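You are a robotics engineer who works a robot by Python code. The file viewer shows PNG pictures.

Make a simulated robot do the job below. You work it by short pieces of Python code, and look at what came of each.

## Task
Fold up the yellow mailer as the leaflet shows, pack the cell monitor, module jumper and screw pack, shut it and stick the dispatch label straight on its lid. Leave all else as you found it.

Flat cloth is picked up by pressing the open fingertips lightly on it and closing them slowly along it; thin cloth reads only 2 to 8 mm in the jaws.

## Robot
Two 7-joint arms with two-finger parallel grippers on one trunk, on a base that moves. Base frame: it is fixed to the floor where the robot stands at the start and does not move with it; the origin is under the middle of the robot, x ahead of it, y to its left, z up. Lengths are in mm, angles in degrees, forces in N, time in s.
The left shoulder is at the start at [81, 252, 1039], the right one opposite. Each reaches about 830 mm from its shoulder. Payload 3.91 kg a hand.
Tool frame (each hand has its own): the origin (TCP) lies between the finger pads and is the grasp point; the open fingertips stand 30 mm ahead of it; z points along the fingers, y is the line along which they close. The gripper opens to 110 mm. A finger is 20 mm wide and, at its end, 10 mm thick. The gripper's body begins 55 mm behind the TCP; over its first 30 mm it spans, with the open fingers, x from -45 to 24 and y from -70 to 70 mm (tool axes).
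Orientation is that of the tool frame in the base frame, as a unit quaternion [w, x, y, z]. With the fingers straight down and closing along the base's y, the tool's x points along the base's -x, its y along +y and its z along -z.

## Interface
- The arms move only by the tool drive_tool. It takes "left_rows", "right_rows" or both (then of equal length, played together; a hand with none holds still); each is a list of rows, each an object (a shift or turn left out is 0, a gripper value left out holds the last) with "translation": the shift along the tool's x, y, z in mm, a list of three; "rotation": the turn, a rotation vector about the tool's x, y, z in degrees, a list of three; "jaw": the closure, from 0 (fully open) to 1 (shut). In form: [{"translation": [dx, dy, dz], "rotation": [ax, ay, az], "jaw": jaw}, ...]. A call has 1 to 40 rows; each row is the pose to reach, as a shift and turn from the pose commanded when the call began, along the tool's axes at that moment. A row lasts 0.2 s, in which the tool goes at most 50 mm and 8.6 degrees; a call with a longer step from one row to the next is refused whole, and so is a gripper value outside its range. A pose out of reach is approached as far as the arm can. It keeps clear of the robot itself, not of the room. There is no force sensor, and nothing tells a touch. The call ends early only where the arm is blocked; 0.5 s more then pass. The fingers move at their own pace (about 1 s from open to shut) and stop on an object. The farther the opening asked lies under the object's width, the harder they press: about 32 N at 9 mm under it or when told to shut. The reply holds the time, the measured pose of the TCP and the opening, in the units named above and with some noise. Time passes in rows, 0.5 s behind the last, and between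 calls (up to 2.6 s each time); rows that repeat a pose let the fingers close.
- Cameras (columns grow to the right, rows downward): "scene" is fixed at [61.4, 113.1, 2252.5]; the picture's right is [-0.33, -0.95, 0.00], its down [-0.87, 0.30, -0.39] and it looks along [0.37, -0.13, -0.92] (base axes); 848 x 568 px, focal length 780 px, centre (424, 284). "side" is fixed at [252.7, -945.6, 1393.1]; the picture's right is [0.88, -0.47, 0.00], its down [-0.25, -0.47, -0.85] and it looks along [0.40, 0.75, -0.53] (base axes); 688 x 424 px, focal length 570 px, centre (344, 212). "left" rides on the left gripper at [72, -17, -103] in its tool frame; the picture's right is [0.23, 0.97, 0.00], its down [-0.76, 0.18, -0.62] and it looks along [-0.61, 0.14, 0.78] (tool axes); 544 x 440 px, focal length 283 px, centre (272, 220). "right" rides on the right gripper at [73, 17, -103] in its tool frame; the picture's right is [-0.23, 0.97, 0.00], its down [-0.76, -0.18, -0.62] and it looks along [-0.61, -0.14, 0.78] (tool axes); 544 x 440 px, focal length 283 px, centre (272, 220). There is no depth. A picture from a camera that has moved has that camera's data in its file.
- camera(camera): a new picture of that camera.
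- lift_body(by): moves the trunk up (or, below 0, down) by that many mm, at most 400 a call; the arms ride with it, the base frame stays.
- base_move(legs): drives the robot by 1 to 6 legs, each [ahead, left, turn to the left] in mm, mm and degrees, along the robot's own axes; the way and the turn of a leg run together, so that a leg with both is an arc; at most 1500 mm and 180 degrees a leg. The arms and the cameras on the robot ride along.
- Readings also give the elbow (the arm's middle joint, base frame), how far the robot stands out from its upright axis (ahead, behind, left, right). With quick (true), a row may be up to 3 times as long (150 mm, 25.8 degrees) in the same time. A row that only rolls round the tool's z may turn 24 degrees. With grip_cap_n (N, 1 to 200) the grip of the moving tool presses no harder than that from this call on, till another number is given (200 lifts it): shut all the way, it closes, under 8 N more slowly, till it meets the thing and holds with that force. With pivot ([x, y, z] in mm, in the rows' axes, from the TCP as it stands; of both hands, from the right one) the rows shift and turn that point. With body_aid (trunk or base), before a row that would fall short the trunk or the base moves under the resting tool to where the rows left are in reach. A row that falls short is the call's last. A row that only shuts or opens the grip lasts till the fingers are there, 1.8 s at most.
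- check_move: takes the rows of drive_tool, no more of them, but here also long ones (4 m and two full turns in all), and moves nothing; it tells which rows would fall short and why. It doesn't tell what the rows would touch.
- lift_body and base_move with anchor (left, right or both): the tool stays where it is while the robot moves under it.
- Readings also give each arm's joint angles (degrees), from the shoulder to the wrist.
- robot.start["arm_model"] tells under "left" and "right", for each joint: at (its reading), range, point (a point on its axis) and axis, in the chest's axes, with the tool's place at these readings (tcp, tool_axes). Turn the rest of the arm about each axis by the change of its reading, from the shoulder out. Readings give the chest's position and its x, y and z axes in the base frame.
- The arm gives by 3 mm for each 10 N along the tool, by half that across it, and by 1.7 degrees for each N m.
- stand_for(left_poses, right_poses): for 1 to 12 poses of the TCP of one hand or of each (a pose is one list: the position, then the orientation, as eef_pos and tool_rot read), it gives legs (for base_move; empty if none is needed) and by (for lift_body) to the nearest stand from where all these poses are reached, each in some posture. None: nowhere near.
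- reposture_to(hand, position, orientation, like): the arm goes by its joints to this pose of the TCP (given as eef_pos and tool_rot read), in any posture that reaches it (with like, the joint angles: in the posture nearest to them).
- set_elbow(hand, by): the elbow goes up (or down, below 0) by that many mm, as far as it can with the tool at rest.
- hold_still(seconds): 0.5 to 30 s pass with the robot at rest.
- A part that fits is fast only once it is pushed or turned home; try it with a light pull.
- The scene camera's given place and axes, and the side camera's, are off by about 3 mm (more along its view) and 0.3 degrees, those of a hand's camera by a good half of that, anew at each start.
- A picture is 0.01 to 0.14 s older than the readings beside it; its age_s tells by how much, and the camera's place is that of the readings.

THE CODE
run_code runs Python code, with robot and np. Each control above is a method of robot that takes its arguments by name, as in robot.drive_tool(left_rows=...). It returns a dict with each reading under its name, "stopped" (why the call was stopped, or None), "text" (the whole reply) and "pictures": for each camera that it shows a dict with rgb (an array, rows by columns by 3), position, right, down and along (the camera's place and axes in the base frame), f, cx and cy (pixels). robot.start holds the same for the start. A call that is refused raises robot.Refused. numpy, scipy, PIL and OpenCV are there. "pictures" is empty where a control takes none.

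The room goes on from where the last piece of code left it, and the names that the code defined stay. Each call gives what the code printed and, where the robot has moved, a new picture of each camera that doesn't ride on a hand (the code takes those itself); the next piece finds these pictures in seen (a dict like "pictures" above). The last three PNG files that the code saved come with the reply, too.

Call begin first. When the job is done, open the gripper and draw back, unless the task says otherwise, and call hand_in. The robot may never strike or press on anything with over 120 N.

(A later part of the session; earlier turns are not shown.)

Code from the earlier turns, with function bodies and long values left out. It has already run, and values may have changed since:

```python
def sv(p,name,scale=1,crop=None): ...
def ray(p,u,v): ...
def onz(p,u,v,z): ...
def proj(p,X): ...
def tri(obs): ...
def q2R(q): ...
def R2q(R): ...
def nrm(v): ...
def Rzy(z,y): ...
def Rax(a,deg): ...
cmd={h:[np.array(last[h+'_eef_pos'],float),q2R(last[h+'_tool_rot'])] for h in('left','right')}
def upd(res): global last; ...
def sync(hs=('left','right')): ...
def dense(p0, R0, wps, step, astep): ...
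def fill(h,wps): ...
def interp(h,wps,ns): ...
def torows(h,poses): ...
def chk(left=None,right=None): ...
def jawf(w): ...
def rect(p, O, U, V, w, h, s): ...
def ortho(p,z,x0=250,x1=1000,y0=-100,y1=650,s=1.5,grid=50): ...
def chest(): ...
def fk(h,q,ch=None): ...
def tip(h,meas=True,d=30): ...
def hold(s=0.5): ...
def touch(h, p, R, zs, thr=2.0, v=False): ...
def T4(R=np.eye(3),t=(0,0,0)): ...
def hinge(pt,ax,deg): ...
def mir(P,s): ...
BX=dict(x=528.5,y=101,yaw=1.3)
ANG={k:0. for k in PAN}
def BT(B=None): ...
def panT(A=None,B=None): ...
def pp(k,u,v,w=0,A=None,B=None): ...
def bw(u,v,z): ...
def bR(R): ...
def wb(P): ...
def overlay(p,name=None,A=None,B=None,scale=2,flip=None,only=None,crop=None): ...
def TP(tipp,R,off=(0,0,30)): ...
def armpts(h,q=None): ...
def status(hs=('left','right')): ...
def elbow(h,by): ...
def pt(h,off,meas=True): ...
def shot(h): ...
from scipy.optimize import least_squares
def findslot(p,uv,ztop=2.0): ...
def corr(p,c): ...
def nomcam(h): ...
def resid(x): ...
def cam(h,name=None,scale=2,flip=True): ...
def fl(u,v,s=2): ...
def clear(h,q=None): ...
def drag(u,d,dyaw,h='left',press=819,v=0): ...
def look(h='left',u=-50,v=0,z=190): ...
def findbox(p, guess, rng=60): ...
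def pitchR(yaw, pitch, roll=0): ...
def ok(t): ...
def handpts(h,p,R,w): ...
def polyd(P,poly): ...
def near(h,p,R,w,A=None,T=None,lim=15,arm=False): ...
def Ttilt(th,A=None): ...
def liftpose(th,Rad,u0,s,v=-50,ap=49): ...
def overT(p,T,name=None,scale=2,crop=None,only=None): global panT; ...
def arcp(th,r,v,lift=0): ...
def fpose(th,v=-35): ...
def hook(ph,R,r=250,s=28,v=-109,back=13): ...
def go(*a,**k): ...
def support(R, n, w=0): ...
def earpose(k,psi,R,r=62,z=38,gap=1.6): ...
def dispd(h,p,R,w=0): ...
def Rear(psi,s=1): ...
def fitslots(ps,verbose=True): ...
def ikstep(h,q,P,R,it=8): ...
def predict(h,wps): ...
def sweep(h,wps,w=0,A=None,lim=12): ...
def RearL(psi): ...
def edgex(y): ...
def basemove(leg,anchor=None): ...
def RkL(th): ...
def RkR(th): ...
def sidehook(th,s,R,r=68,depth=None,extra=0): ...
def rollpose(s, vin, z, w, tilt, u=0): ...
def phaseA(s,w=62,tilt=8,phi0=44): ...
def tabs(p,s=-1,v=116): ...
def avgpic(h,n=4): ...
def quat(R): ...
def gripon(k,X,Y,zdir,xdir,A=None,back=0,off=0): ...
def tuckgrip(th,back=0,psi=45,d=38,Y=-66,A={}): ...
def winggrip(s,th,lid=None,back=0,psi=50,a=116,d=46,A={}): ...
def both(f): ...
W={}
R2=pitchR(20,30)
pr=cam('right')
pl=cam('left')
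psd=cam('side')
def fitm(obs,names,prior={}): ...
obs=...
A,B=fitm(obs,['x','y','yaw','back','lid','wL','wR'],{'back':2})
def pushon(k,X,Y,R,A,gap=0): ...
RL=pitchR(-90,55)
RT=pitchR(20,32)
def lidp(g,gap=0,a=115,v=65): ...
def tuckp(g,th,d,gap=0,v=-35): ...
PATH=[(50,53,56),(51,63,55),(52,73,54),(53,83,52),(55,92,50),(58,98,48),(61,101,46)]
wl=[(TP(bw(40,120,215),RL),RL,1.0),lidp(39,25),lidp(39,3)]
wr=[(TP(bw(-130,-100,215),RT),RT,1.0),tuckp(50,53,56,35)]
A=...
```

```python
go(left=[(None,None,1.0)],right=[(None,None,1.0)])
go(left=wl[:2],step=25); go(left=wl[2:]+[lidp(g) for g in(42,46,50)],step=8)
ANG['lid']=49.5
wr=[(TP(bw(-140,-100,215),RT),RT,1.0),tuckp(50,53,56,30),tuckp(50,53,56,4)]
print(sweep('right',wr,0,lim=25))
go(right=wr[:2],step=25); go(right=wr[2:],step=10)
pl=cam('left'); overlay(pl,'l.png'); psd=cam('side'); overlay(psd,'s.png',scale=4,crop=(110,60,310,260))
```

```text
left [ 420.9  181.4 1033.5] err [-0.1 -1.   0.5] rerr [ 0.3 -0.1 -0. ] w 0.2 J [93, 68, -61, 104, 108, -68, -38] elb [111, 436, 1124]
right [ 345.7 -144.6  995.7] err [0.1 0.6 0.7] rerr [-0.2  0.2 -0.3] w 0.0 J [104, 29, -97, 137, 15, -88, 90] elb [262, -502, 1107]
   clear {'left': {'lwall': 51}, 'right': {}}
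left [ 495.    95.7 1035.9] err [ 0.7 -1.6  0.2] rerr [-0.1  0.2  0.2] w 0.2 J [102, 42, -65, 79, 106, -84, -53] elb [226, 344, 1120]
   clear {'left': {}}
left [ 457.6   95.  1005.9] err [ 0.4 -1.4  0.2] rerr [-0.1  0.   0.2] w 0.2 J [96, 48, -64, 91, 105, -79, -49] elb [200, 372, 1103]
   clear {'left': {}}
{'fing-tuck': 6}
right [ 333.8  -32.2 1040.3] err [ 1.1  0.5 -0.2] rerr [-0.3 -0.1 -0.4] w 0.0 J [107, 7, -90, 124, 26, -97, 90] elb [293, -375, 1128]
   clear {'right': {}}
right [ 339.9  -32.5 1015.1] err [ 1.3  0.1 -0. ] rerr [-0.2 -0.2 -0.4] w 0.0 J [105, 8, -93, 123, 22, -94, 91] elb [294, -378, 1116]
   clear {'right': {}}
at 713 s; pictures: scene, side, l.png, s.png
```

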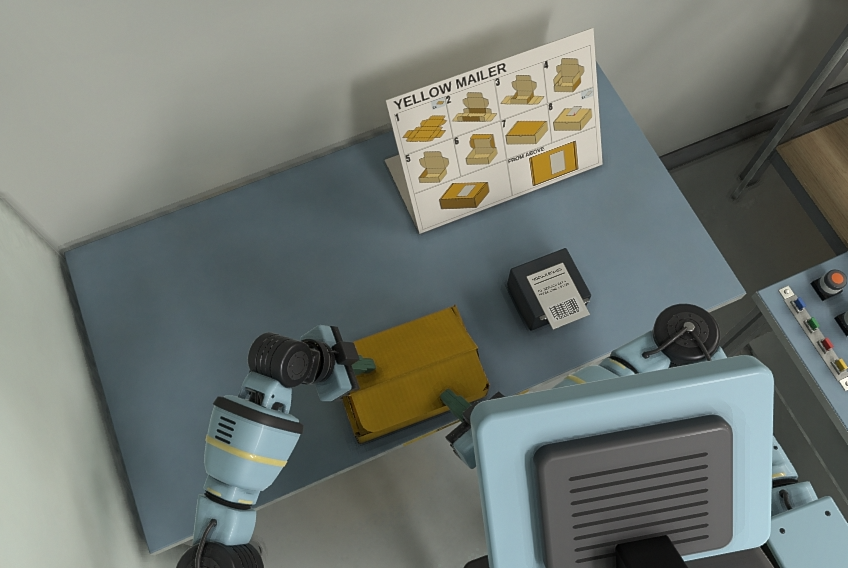

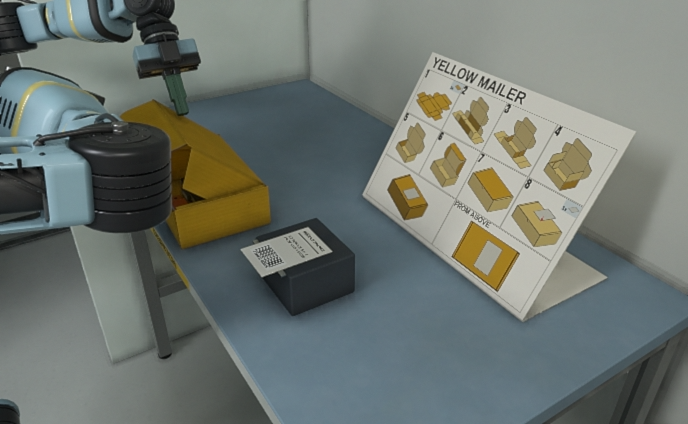

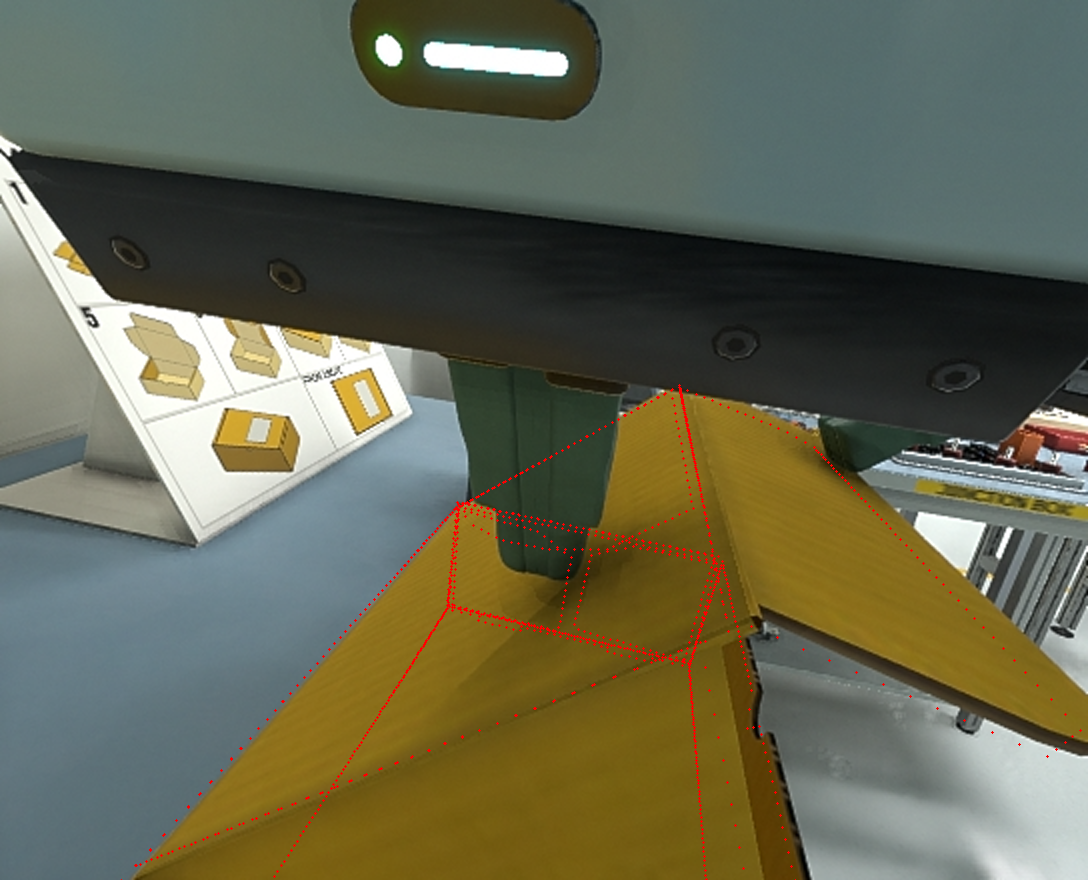

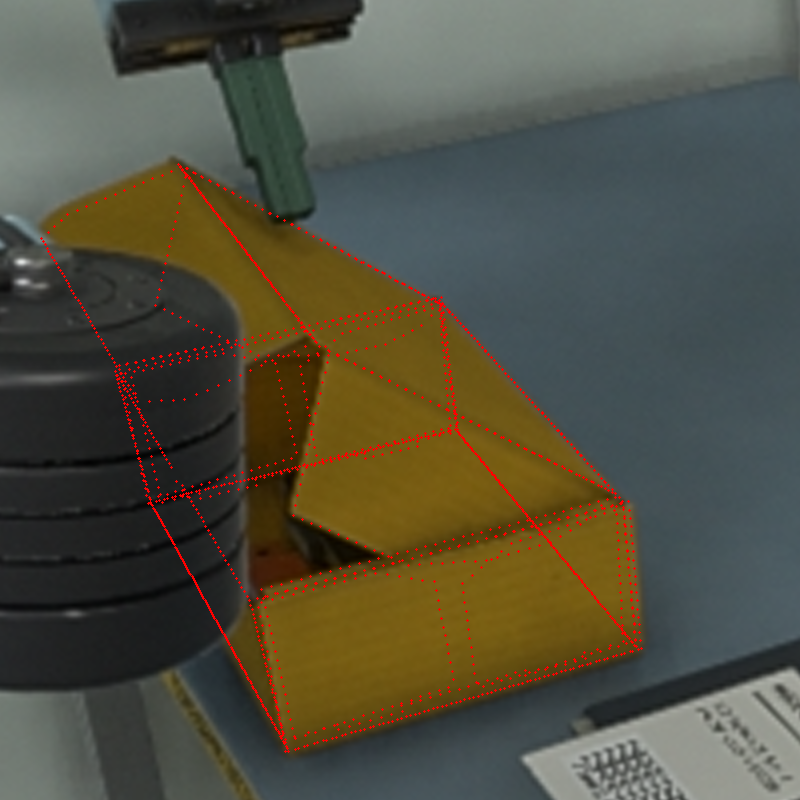

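```python
P_=PATH[:5]
go(left=[lidp(p[0]) for p in P_],right=[tuckp(*p) for p in P_],step=7); hold(0.5)
A={'lid':54.5,'tuck':92}
pl=cam('left'); overlay(pl,'l.png',A=A); psd=cam('side'); overlay(psd,'s.png',A=A,scale=4,crop=(110,60,310,260)); pr=cam('right'); overlay(pr,'r.png',A=A)
```

```text
left [448.3  94.4 999.1] err [-1.8 -1.8  1. ] rerr [-0.1  0.2  0.2] w 0.2 J [95, 50, -64, 93, 104, -78, -49] elb [195, 375, 1102]
right [358.1 -32.5 964.4] err [ 1.8 -0.4  0.7] rerr [-0.3 -0.2 -0.4] w 0.0 J [101, 9, -98, 118, 16, -88, 92] elb [286, -389, 1087]
   clear {'left': {}, 'right': {}}
at 716 s; pictures: scene, side, l.png, s.png, r.png
```

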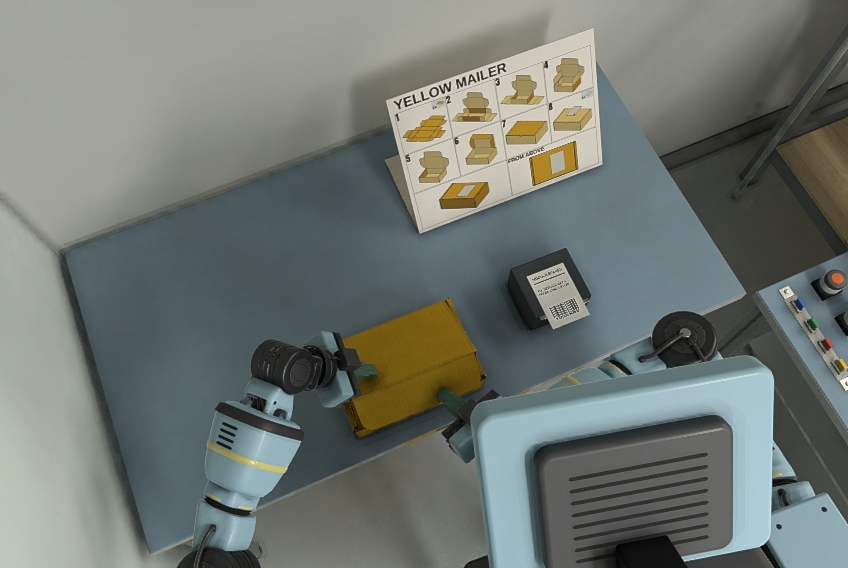

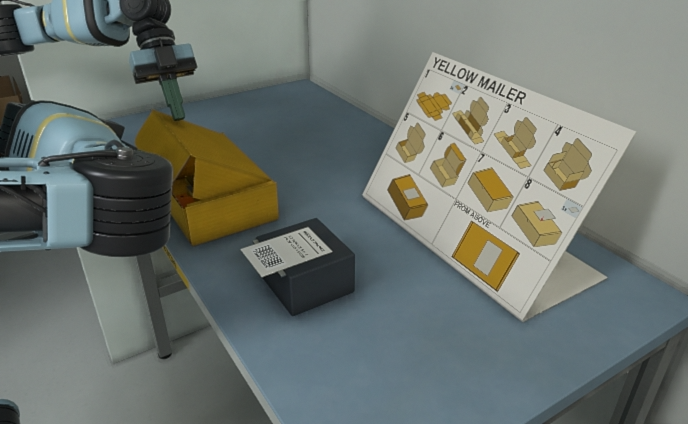

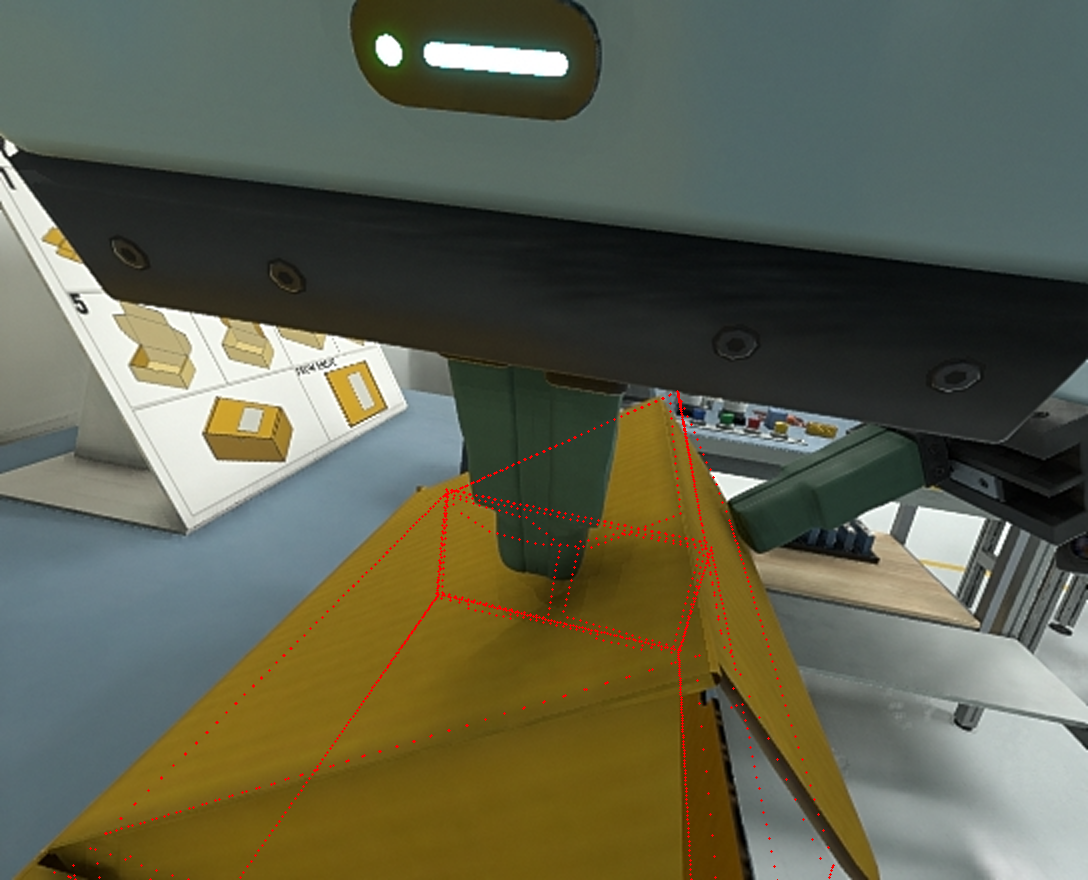

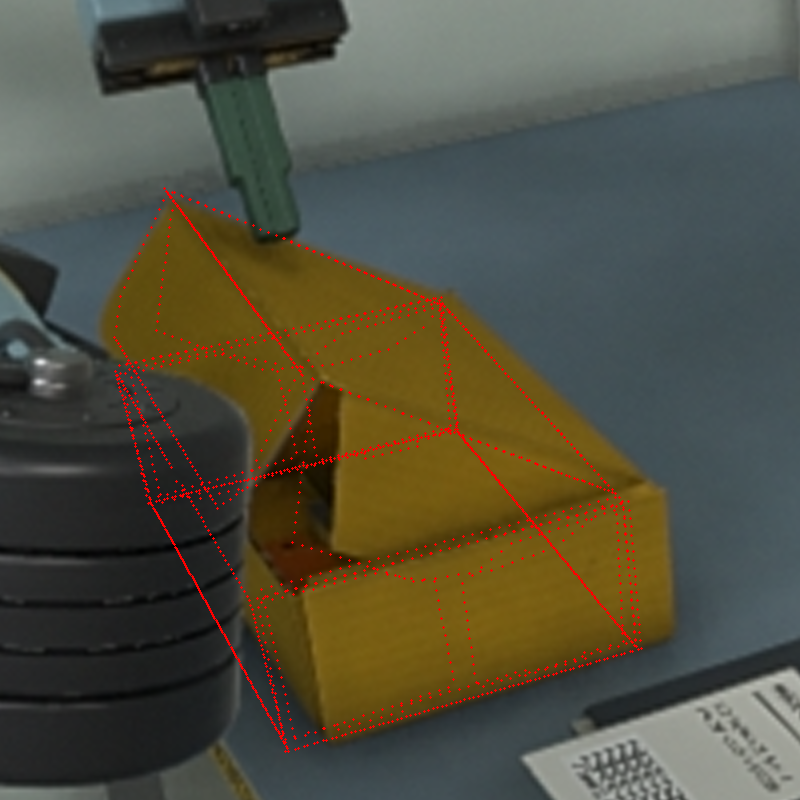

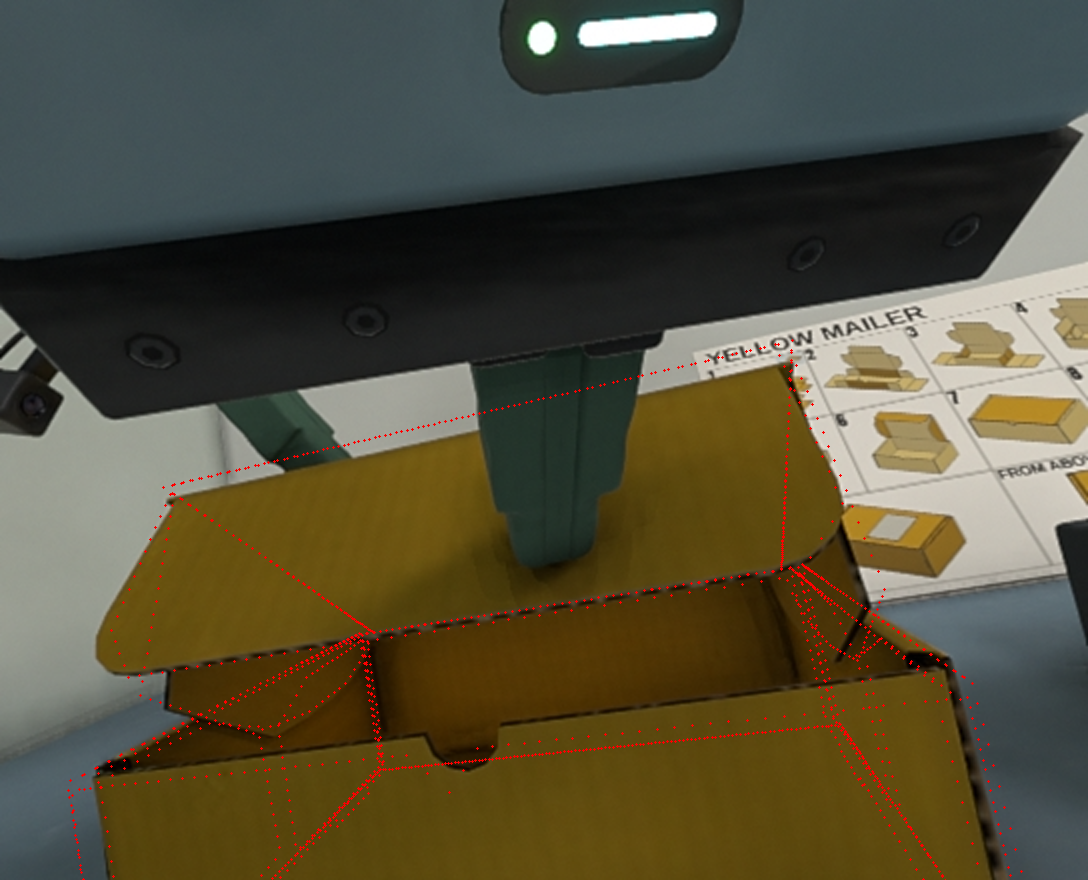

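```python
ANG.update(lid=59,tuck=76); BX['x']+=14
obs=[(pr,'front',(-157.0,9.9,-0.8),(426,735)),(pr,'front',(-157.0,-9.9,-0.8),(498,723)),(pr,'sideL',(-82.4,202,-1.6),(95,771)),(pr,'sideR',(-82.4,-202,-1.6),(955,668)),
(pr,'lid',(315.5,114.1,-1.6),(168,501)),(pr,'lid',(315.5,-114.1,-1.6),(792,363)),(pr,'tuck',(386,92,-0.8),(130,673)),(pr,'tuck',(386,-92,-0.8),(785,568)),
(pr,'base',(81,-117,0),(828,722)),(pr,'back',(158,117,0),(366,640)),
(pl,'lid',(315.5,114.1,-1.6),(718,680)),(pl,'lid',(158,114.1,-1.6),(58,850)),(pl,'lid',(315.5,-114.1,-1.6),(664,400)),(pl,'sideR',(82.4,-202,-1.6),(418,488))]
obs=[o for i,o in enumerate(obs) if i!=8]
A,B=fitm(obs,['x','y','yaw','back','lid','tuck','front'],{'back':1,'front':1})
BX.update(B); ANG.update(A)
overlay(pr,'r.png'); overlay(pl,'l.png'); overlay(psd,'s.png',scale=4,crop=(110,60,310,260))
T=panT(); print('tuck tip',wb((T['tuck']@np.array([387,0,-1.8,1]))[:3]),'front top',wb((T['front']@np.array([-157,0,0,1]))[:3]))
for h,k in(('left','lid'),('right','tuck')): print(h,(np.linalg.inv(T[k])@np.r_[tip(h),1]).round(1))
```

```text
{'x': np.float64(470.9), 'y': np.float64(17.0), 'yaw': np.float64(3.9), 'back': np.float64(91.2), 'lid': np.float64(57.1), 'tuck': np.float64(76.4), 'front': np.float64(88.0)} res [[-1.5, -0.0], [0.9, -1.7], [2.6, 0.1], [3.3, 5.2], [1.1, 0.3], [1.7, -0.3], [14.0, -4.2], [-6.4, -0.4], [0.2, 3.9], [0.8, 3.2], [-0.2, 2.8], [3.0, 1.1], [-0.5, 0.8]]
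tuck tip [-106.3    0.   110. ] front top [-83.8   0.   77.4]
left [281.   61.7 -13.5   1. ]
right [363.6 -34.2  -4.7   1. ]
at 716 s; pictures: r.png, l.png, s.png
```

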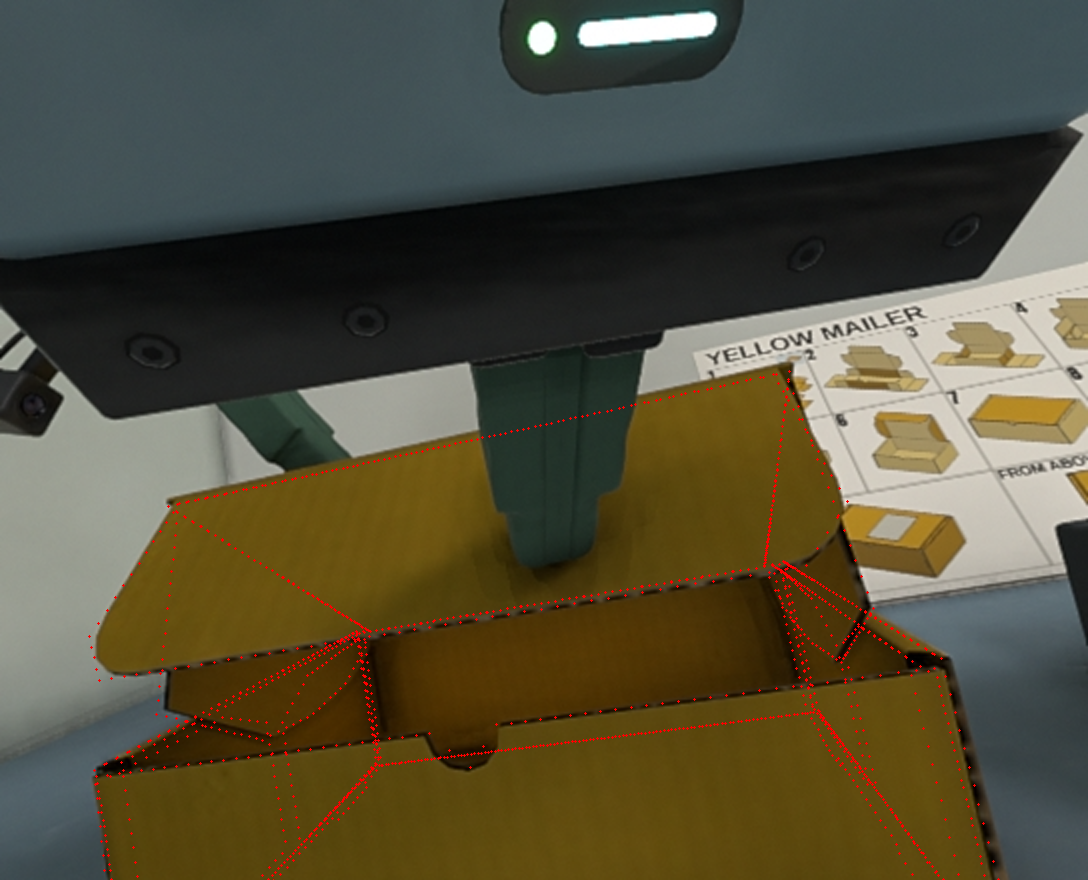

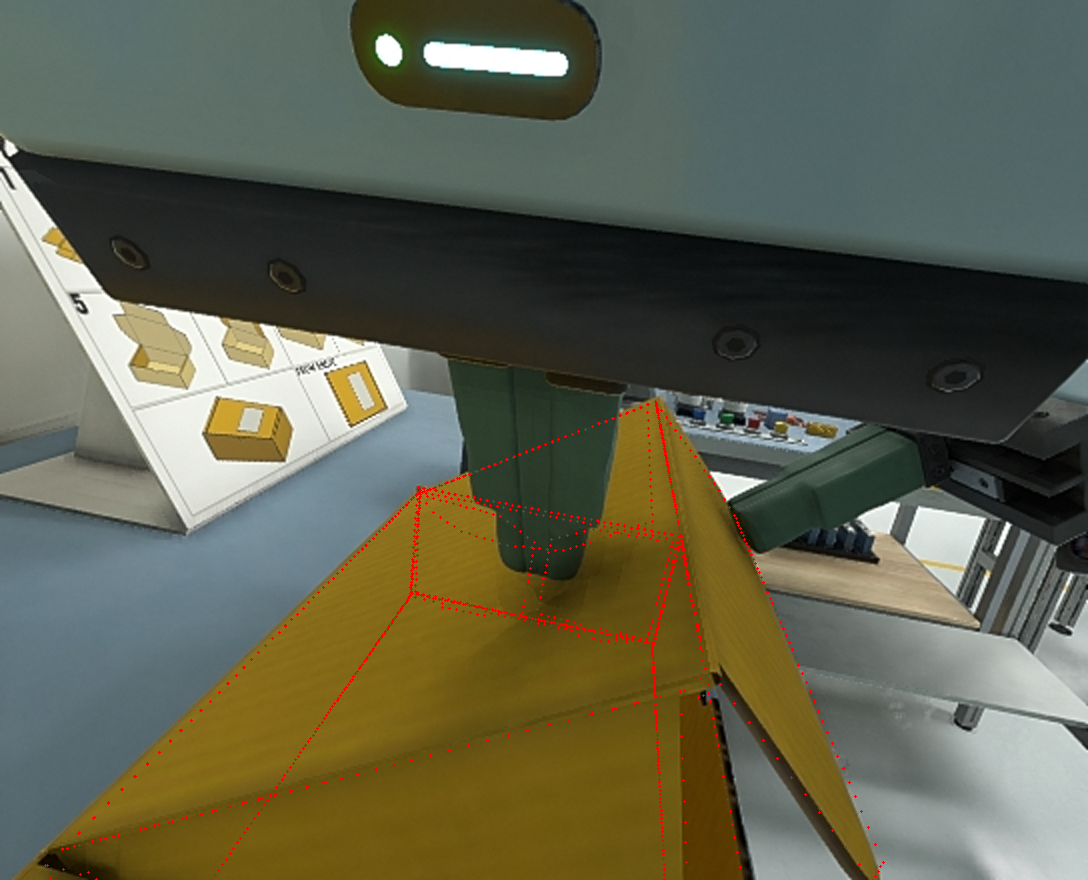

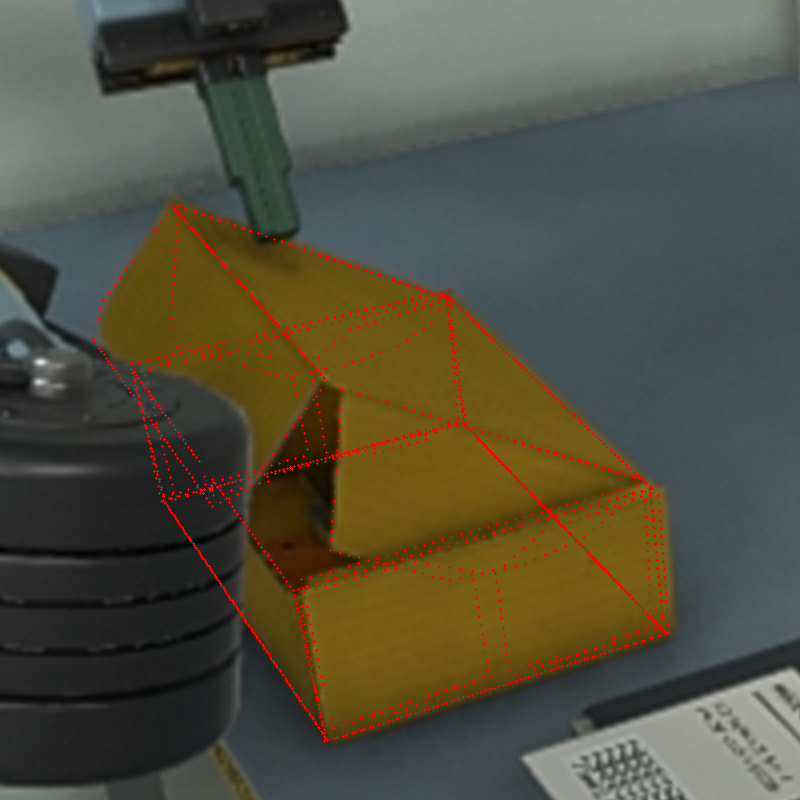

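```python
RL=pitchR(-90,66)
def lidp(g,gap=0,a=38,v=-10): return pushon('lid',158+a,v,RL,{'lid':g-(ANG['back']-90)},gap)
def tuckp0(g,th,d,gap=0,v=-34): return pushon('tuck',315.3+d,v,RT,{'lid':g-(ANG['back']-90),'tuck':th},gap)
OFF=cmd['right'][0]-tuckp0(58.3,76.4,48)[0]; print('off',OFF)
def tuckp(g,th,d,gap=0):
    P,R,j=tuckp0(g,th,d,gap); return (P+OFF,R,j)
wl=[lidp(58.3,28,a=110,v=55),lidp(58.3,25),lidp(58.3,2)]
print(sweep('left',wl,0,lim=30),predict('left',wl),chk(left=wl+[lidp(70),lidp(80)]))
go(left=wl[:2],step=20); go(left=wl[2:],step=7); hold(0.5)
pl=cam('left'); overlay(pl,'l.png'); pr=cam('right'); overlay(pr,'r.png')
```

```text
off [-1.1  0.4 -1.7]
{'fing-lid': 3, 'fing-tuck': 30} ({}, [100, 29, -72, 71, 92, -80, -47], array([ 265.,  273., 1102.])) every row is in reach
left [533.9  21.2 977.1] err [-2.1 -2.4  1.9] rerr [0.1 0.1 0.1] w 0.2 J [103, 27, -72, 67, 94, -82, -48] elb [273, 267, 1114]
   clear {'left': {}}
left [522.5  21.4 956. ] err [-1.4 -1.3  0.3] rerr [ 0.1 -0.1  0.1] w 0.2 J [100, 29, -72, 72, 92, -80, -46] elb [265, 272, 1102]
   clear {'left': {}}
at 719 s; pictures: scene, side, l.png, r.png
```

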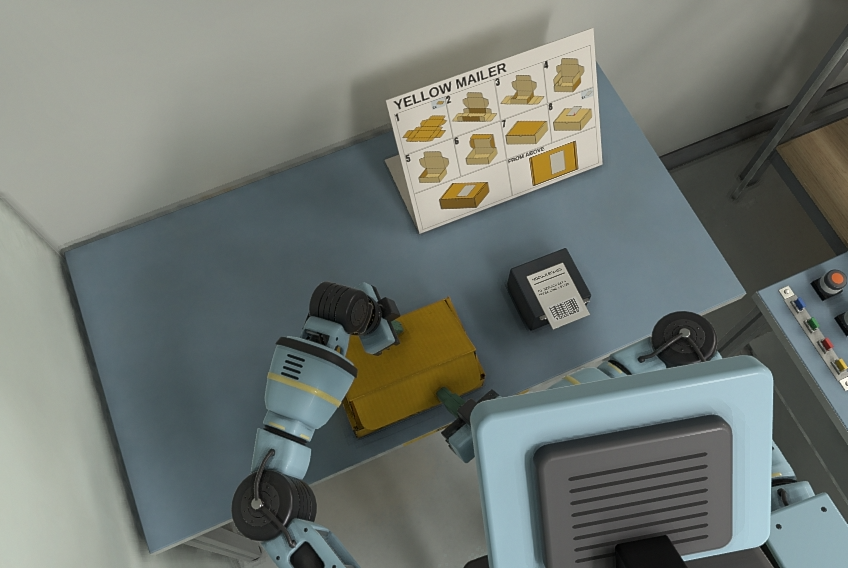

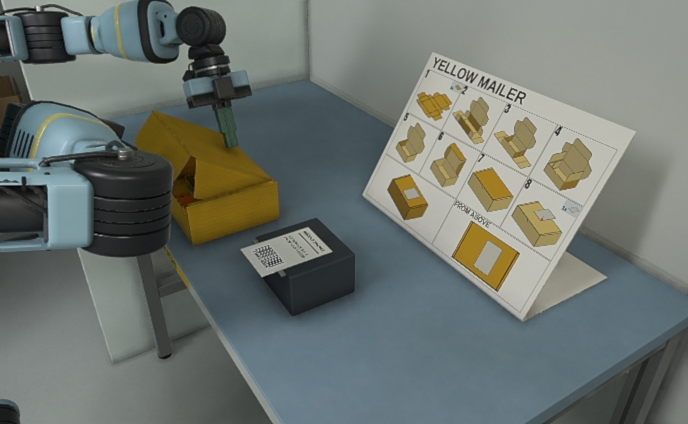

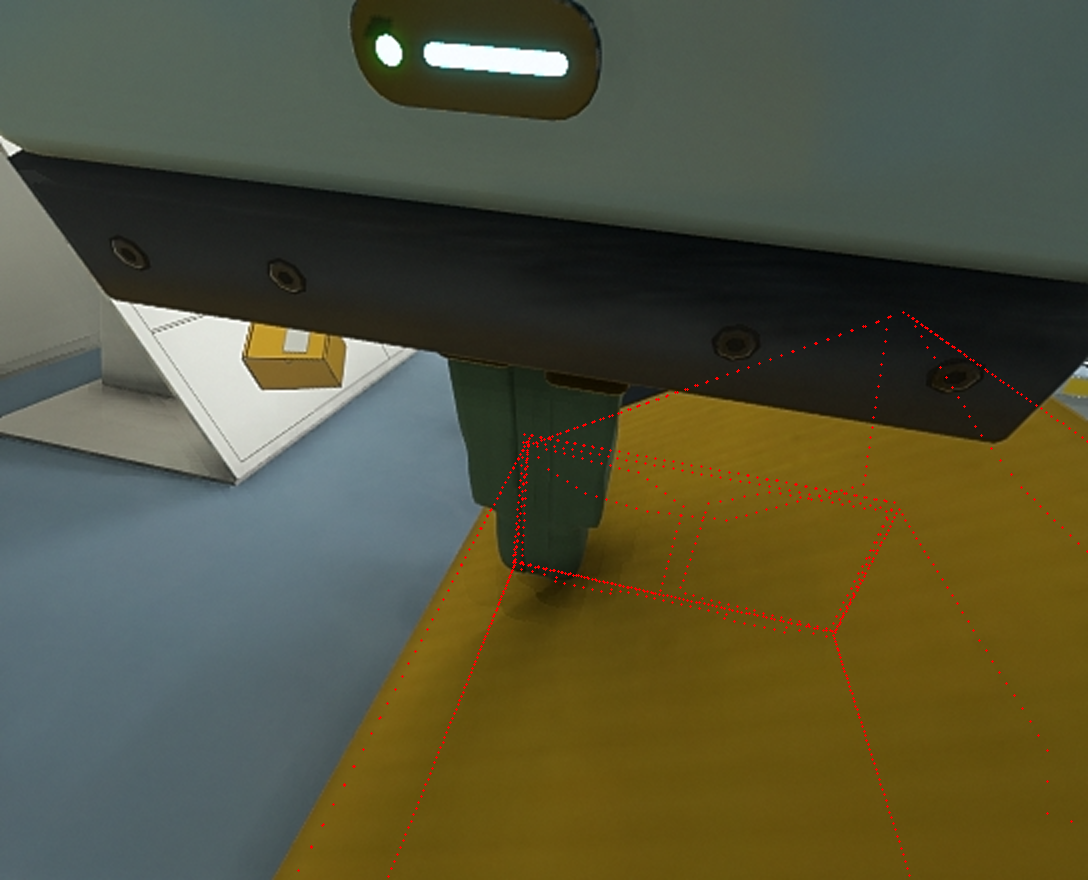

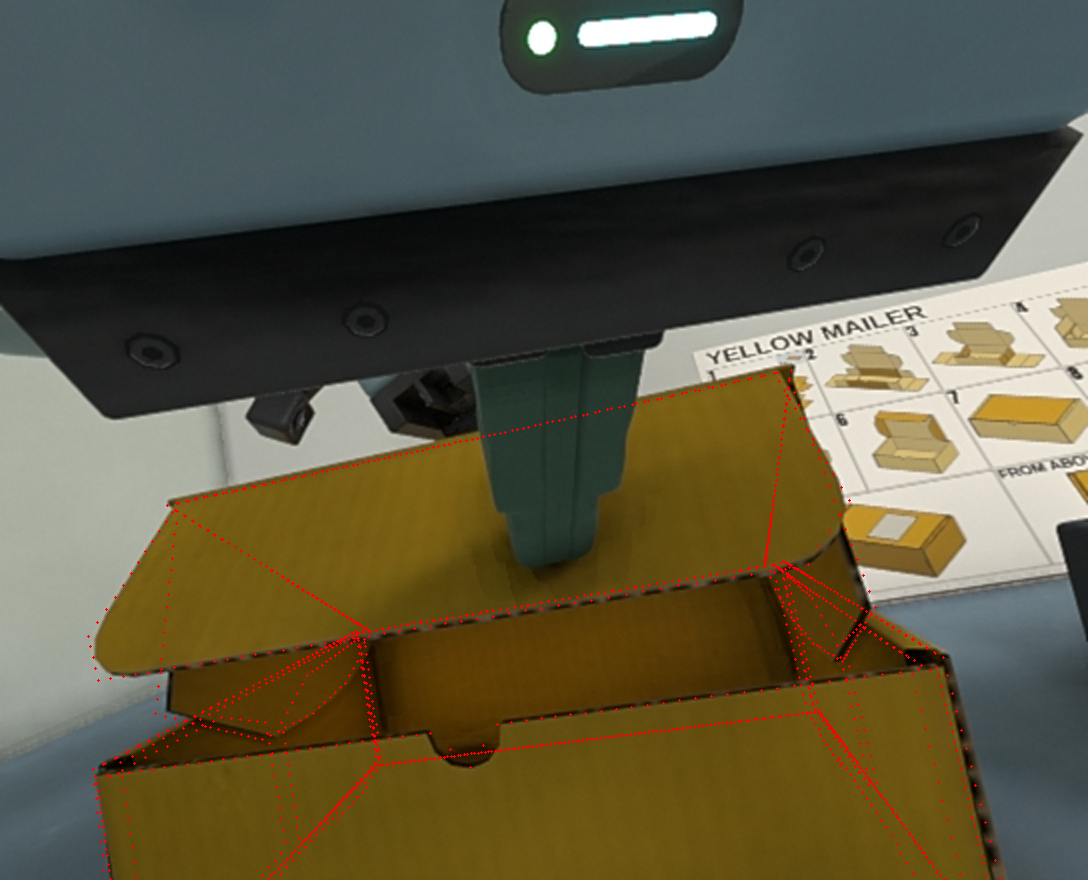

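```python
go(left=[lidp(59,-1.0)],step=4)
P_=[(59.3,82,48),(60,88,48)]
go(left=[lidp(p[0],-1.0) for p in P_],right=[tuckp(*p) for p in P_],step=4); hold(0.5)
A={'lid':58.8,'tuck':88}
pr=cam('right'); overlay(pr,'r.png',A=A); psd=cam('side'); overlay(psd,'s.png',A=A,scale=4,crop=(110,60,310,260))
```

```text
left [521.   21.  955.9] err [-1.  -1.6  3.2] rerr [-0.2 -0.2  0.2] w 0.2 J [100, 29, -72, 72, 92, -80, -46] elb [263, 277, 1103]
   clear {'left': {}}
left [520.8  22.3 954.3] err [-0.7 -0.3  2.2] rerr [-0.1 -0.1  0.1] w 0.2 J [100, 29, -72, 72, 92, -80, -46] elb [264, 276, 1100]
right [363.8 -31.4 949.4] err [ 0.4  0.2 -1.2] rerr [-0.2  0.  -0.2] w 0.0 J [100, 9, -99, 116, 14, -86, 92] elb [286, -390, 1079]
   clear {'left': {}, 'right': {}}
at 721 s; pictures: scene, side, r.png, s.png
```

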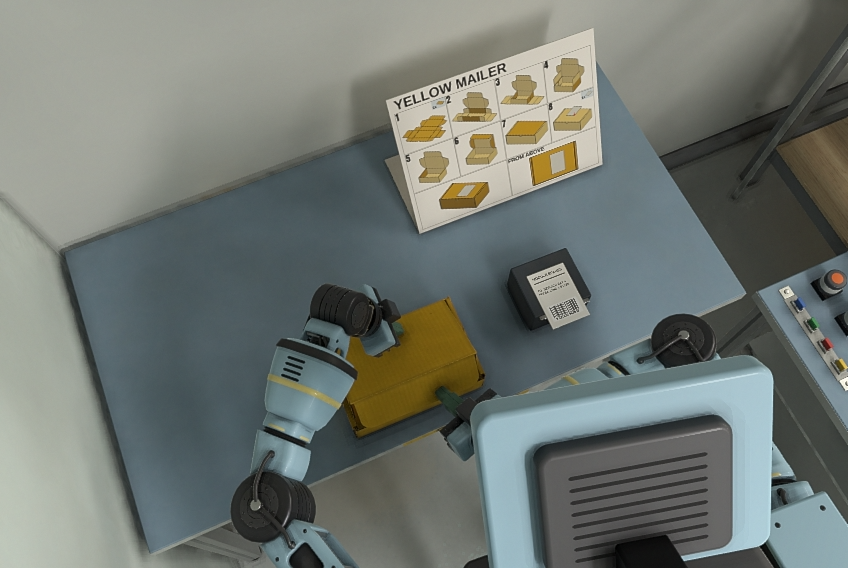

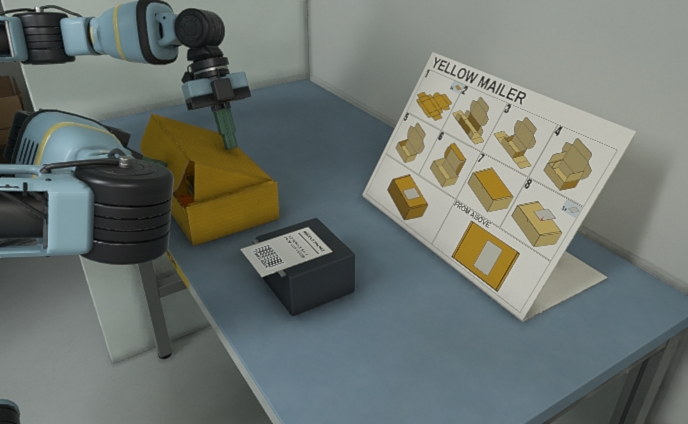

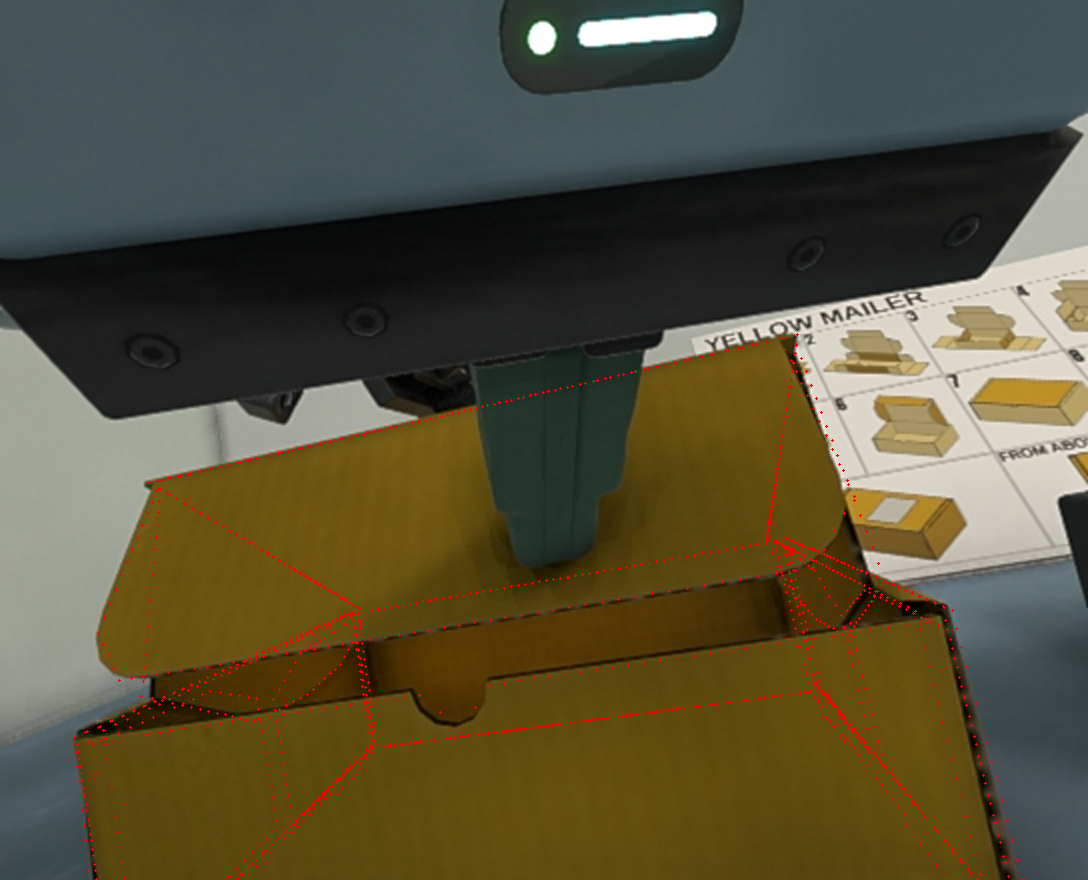

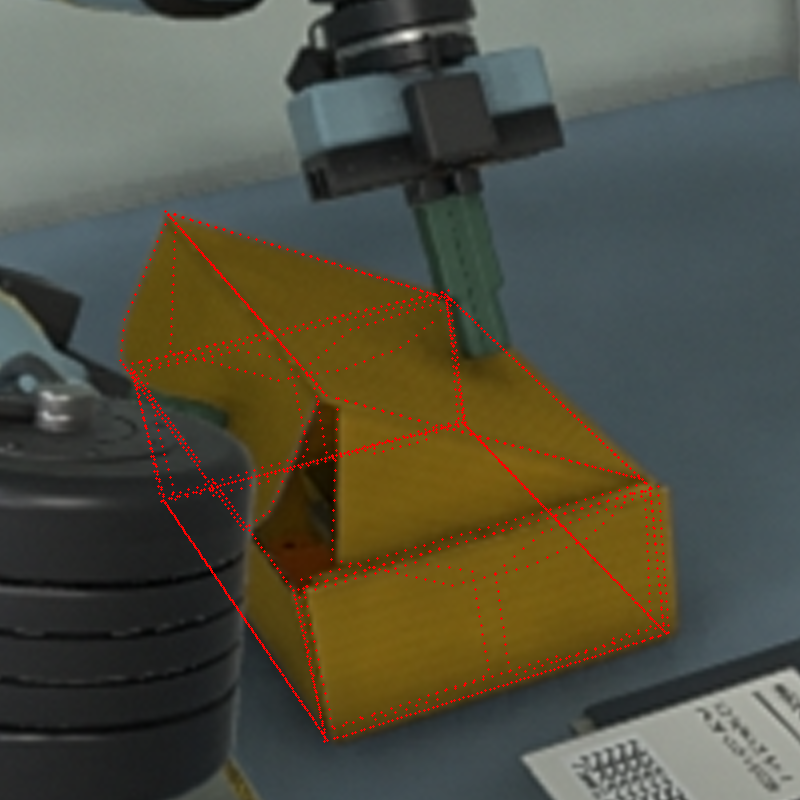

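```python
P_=[(60.3,94,47),(60.8,99,46),(61.3,102,45)]
go(left=[lidp(p[0],-1.0) for p in P_],right=[tuckp(*p) for p in P_],step=4); hold(0.5)
A={'lid':60.1,'tuck':102}
pr=cam('right'); overlay(pr,'r.png',A=A); psd=cam('side'); overlay(psd,'s.png',A=A,scale=4,crop=(110,60,310,260))
T=panT(A); print('tuck tip',wb((T['tuck']@np.array([387,0,-1.8,1]))[:3]))
```

```text
left [519.5  21.5 953.3] err [-1.3 -1.   1.9] rerr [-0.1 -0.2  0.2] w 0.2 J [100, 29, -72, 73, 92, -80, -46] elb [265, 276, 1100]
right [370.9 -31.6 944.5] err [-1.  -0.5 -0. ] rerr [-0.3  0.  -0.3] w 0.0 J [100, 9, -100, 115, 14, -85, 92] elb [288, -385, 1082]
   clear {'left': {}, 'right': {}}
tuck tip [-79.8  -0.   83.5]
at 723 s; pictures: scene, side, r.png, s.png
```

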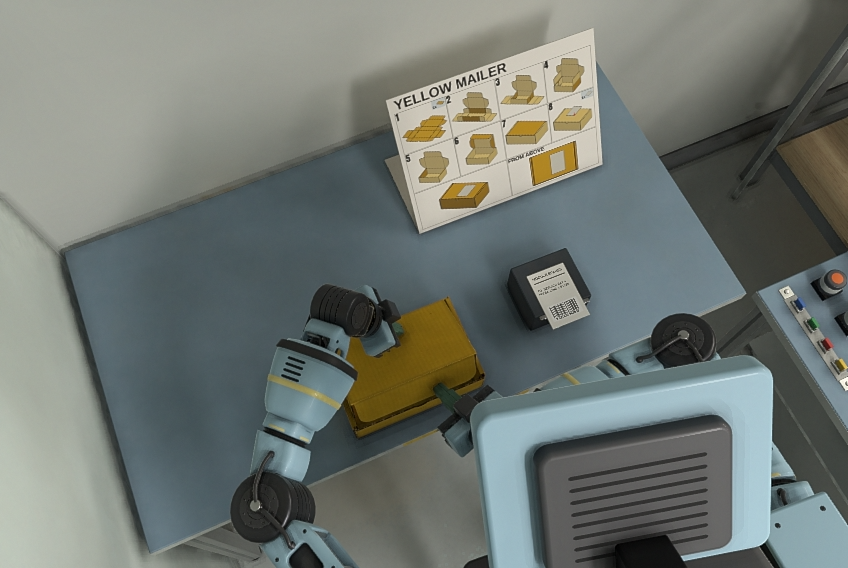

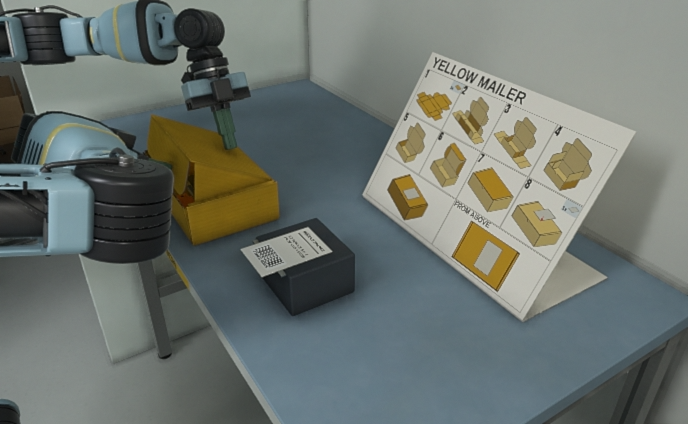

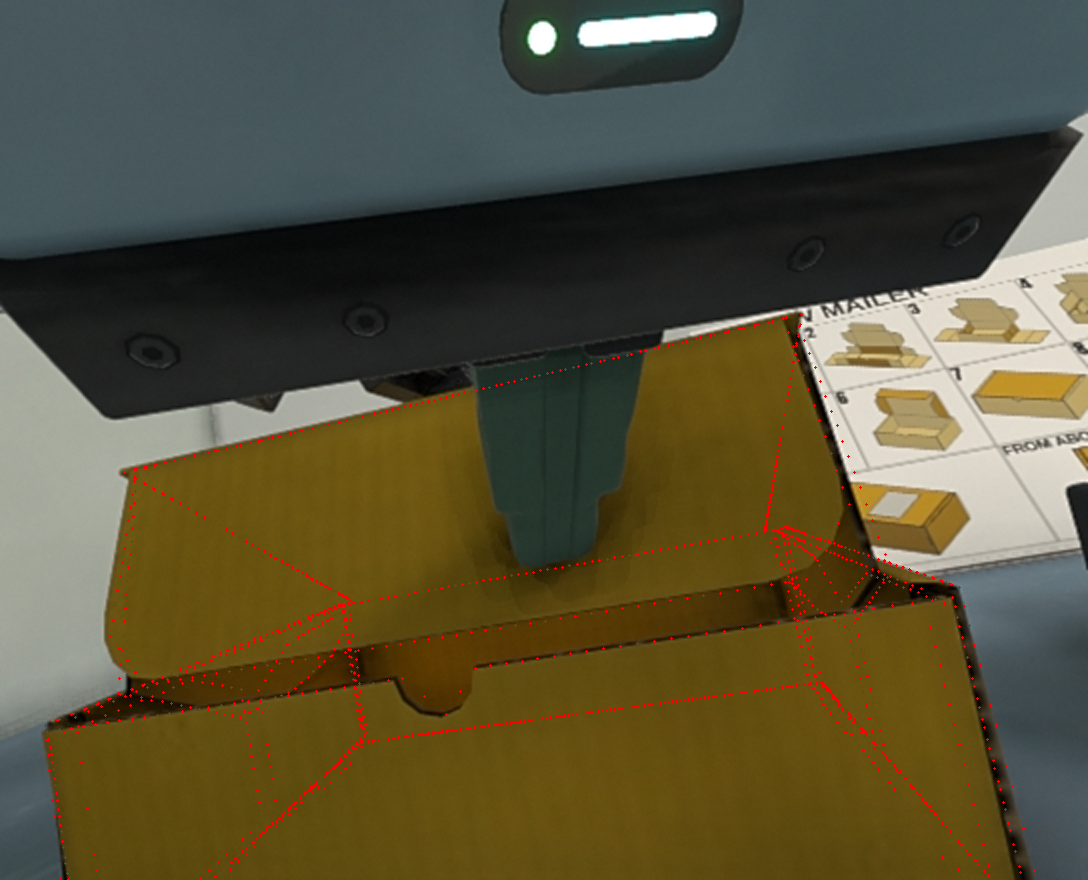

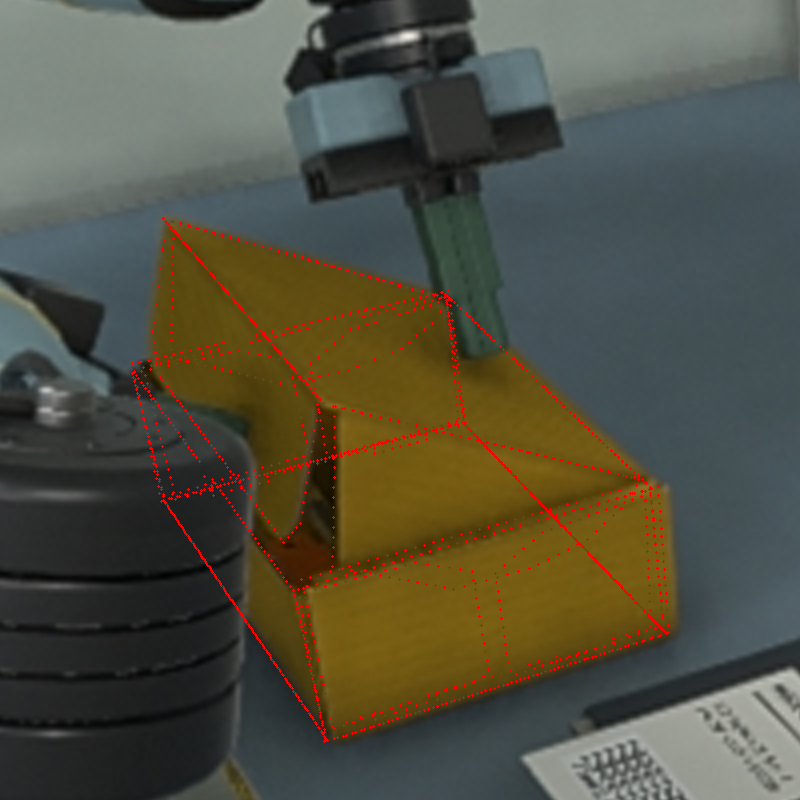

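```python
P_=[(63,102.5,45),(65,102.5,44),(67,102.5,42),(69.5,102,38)]
for g,th,d in P_[-1:]: print(near('right',*tuckp(g,th,d)[:2],0,A={'lid':g-1.2,'tuck':th},lim=20))
go(left=[lidp(p[0],-1.5) for p in P_],right=[tuckp(*p) for p in P_],step=3); hold(0.5)
A={'lid':68.3,'tuck':102}
pr=cam('right'); overlay(pr,'r.png',A=A); psd=cam('side'); overlay(psd,'s.png',A=A,scale=4,crop=(110,60,310,260))
T=panT(A); print('tuck tip',wb((T['tuck']@np.array([387,0,-1.8,1]))[:3]))
```

```text
{'fing-front': 7, 'fing-tuck': 2}
left [517.3  21.5 950.4] err [ 0.3 -0.8  4.8] rerr [-0.  -0.3  0.2] w 0.2 J [100, 30, -72, 74, 92, -79, -46] elb [261, 280, 1097]
right [371.  -32.  928.6] err [ 2.3 -0.7 -0.4] rerr [-0.1 -0.1 -0. ] w 0.0 J [99, 9, -101, 114, 12, -84, 93] elb [284, -388, 1072]
   clear {'left': {}, 'right': {}}
tuck tip [-78.9   0.   60.7]
at 726 s; pictures: scene, side, r.png, s.png
```

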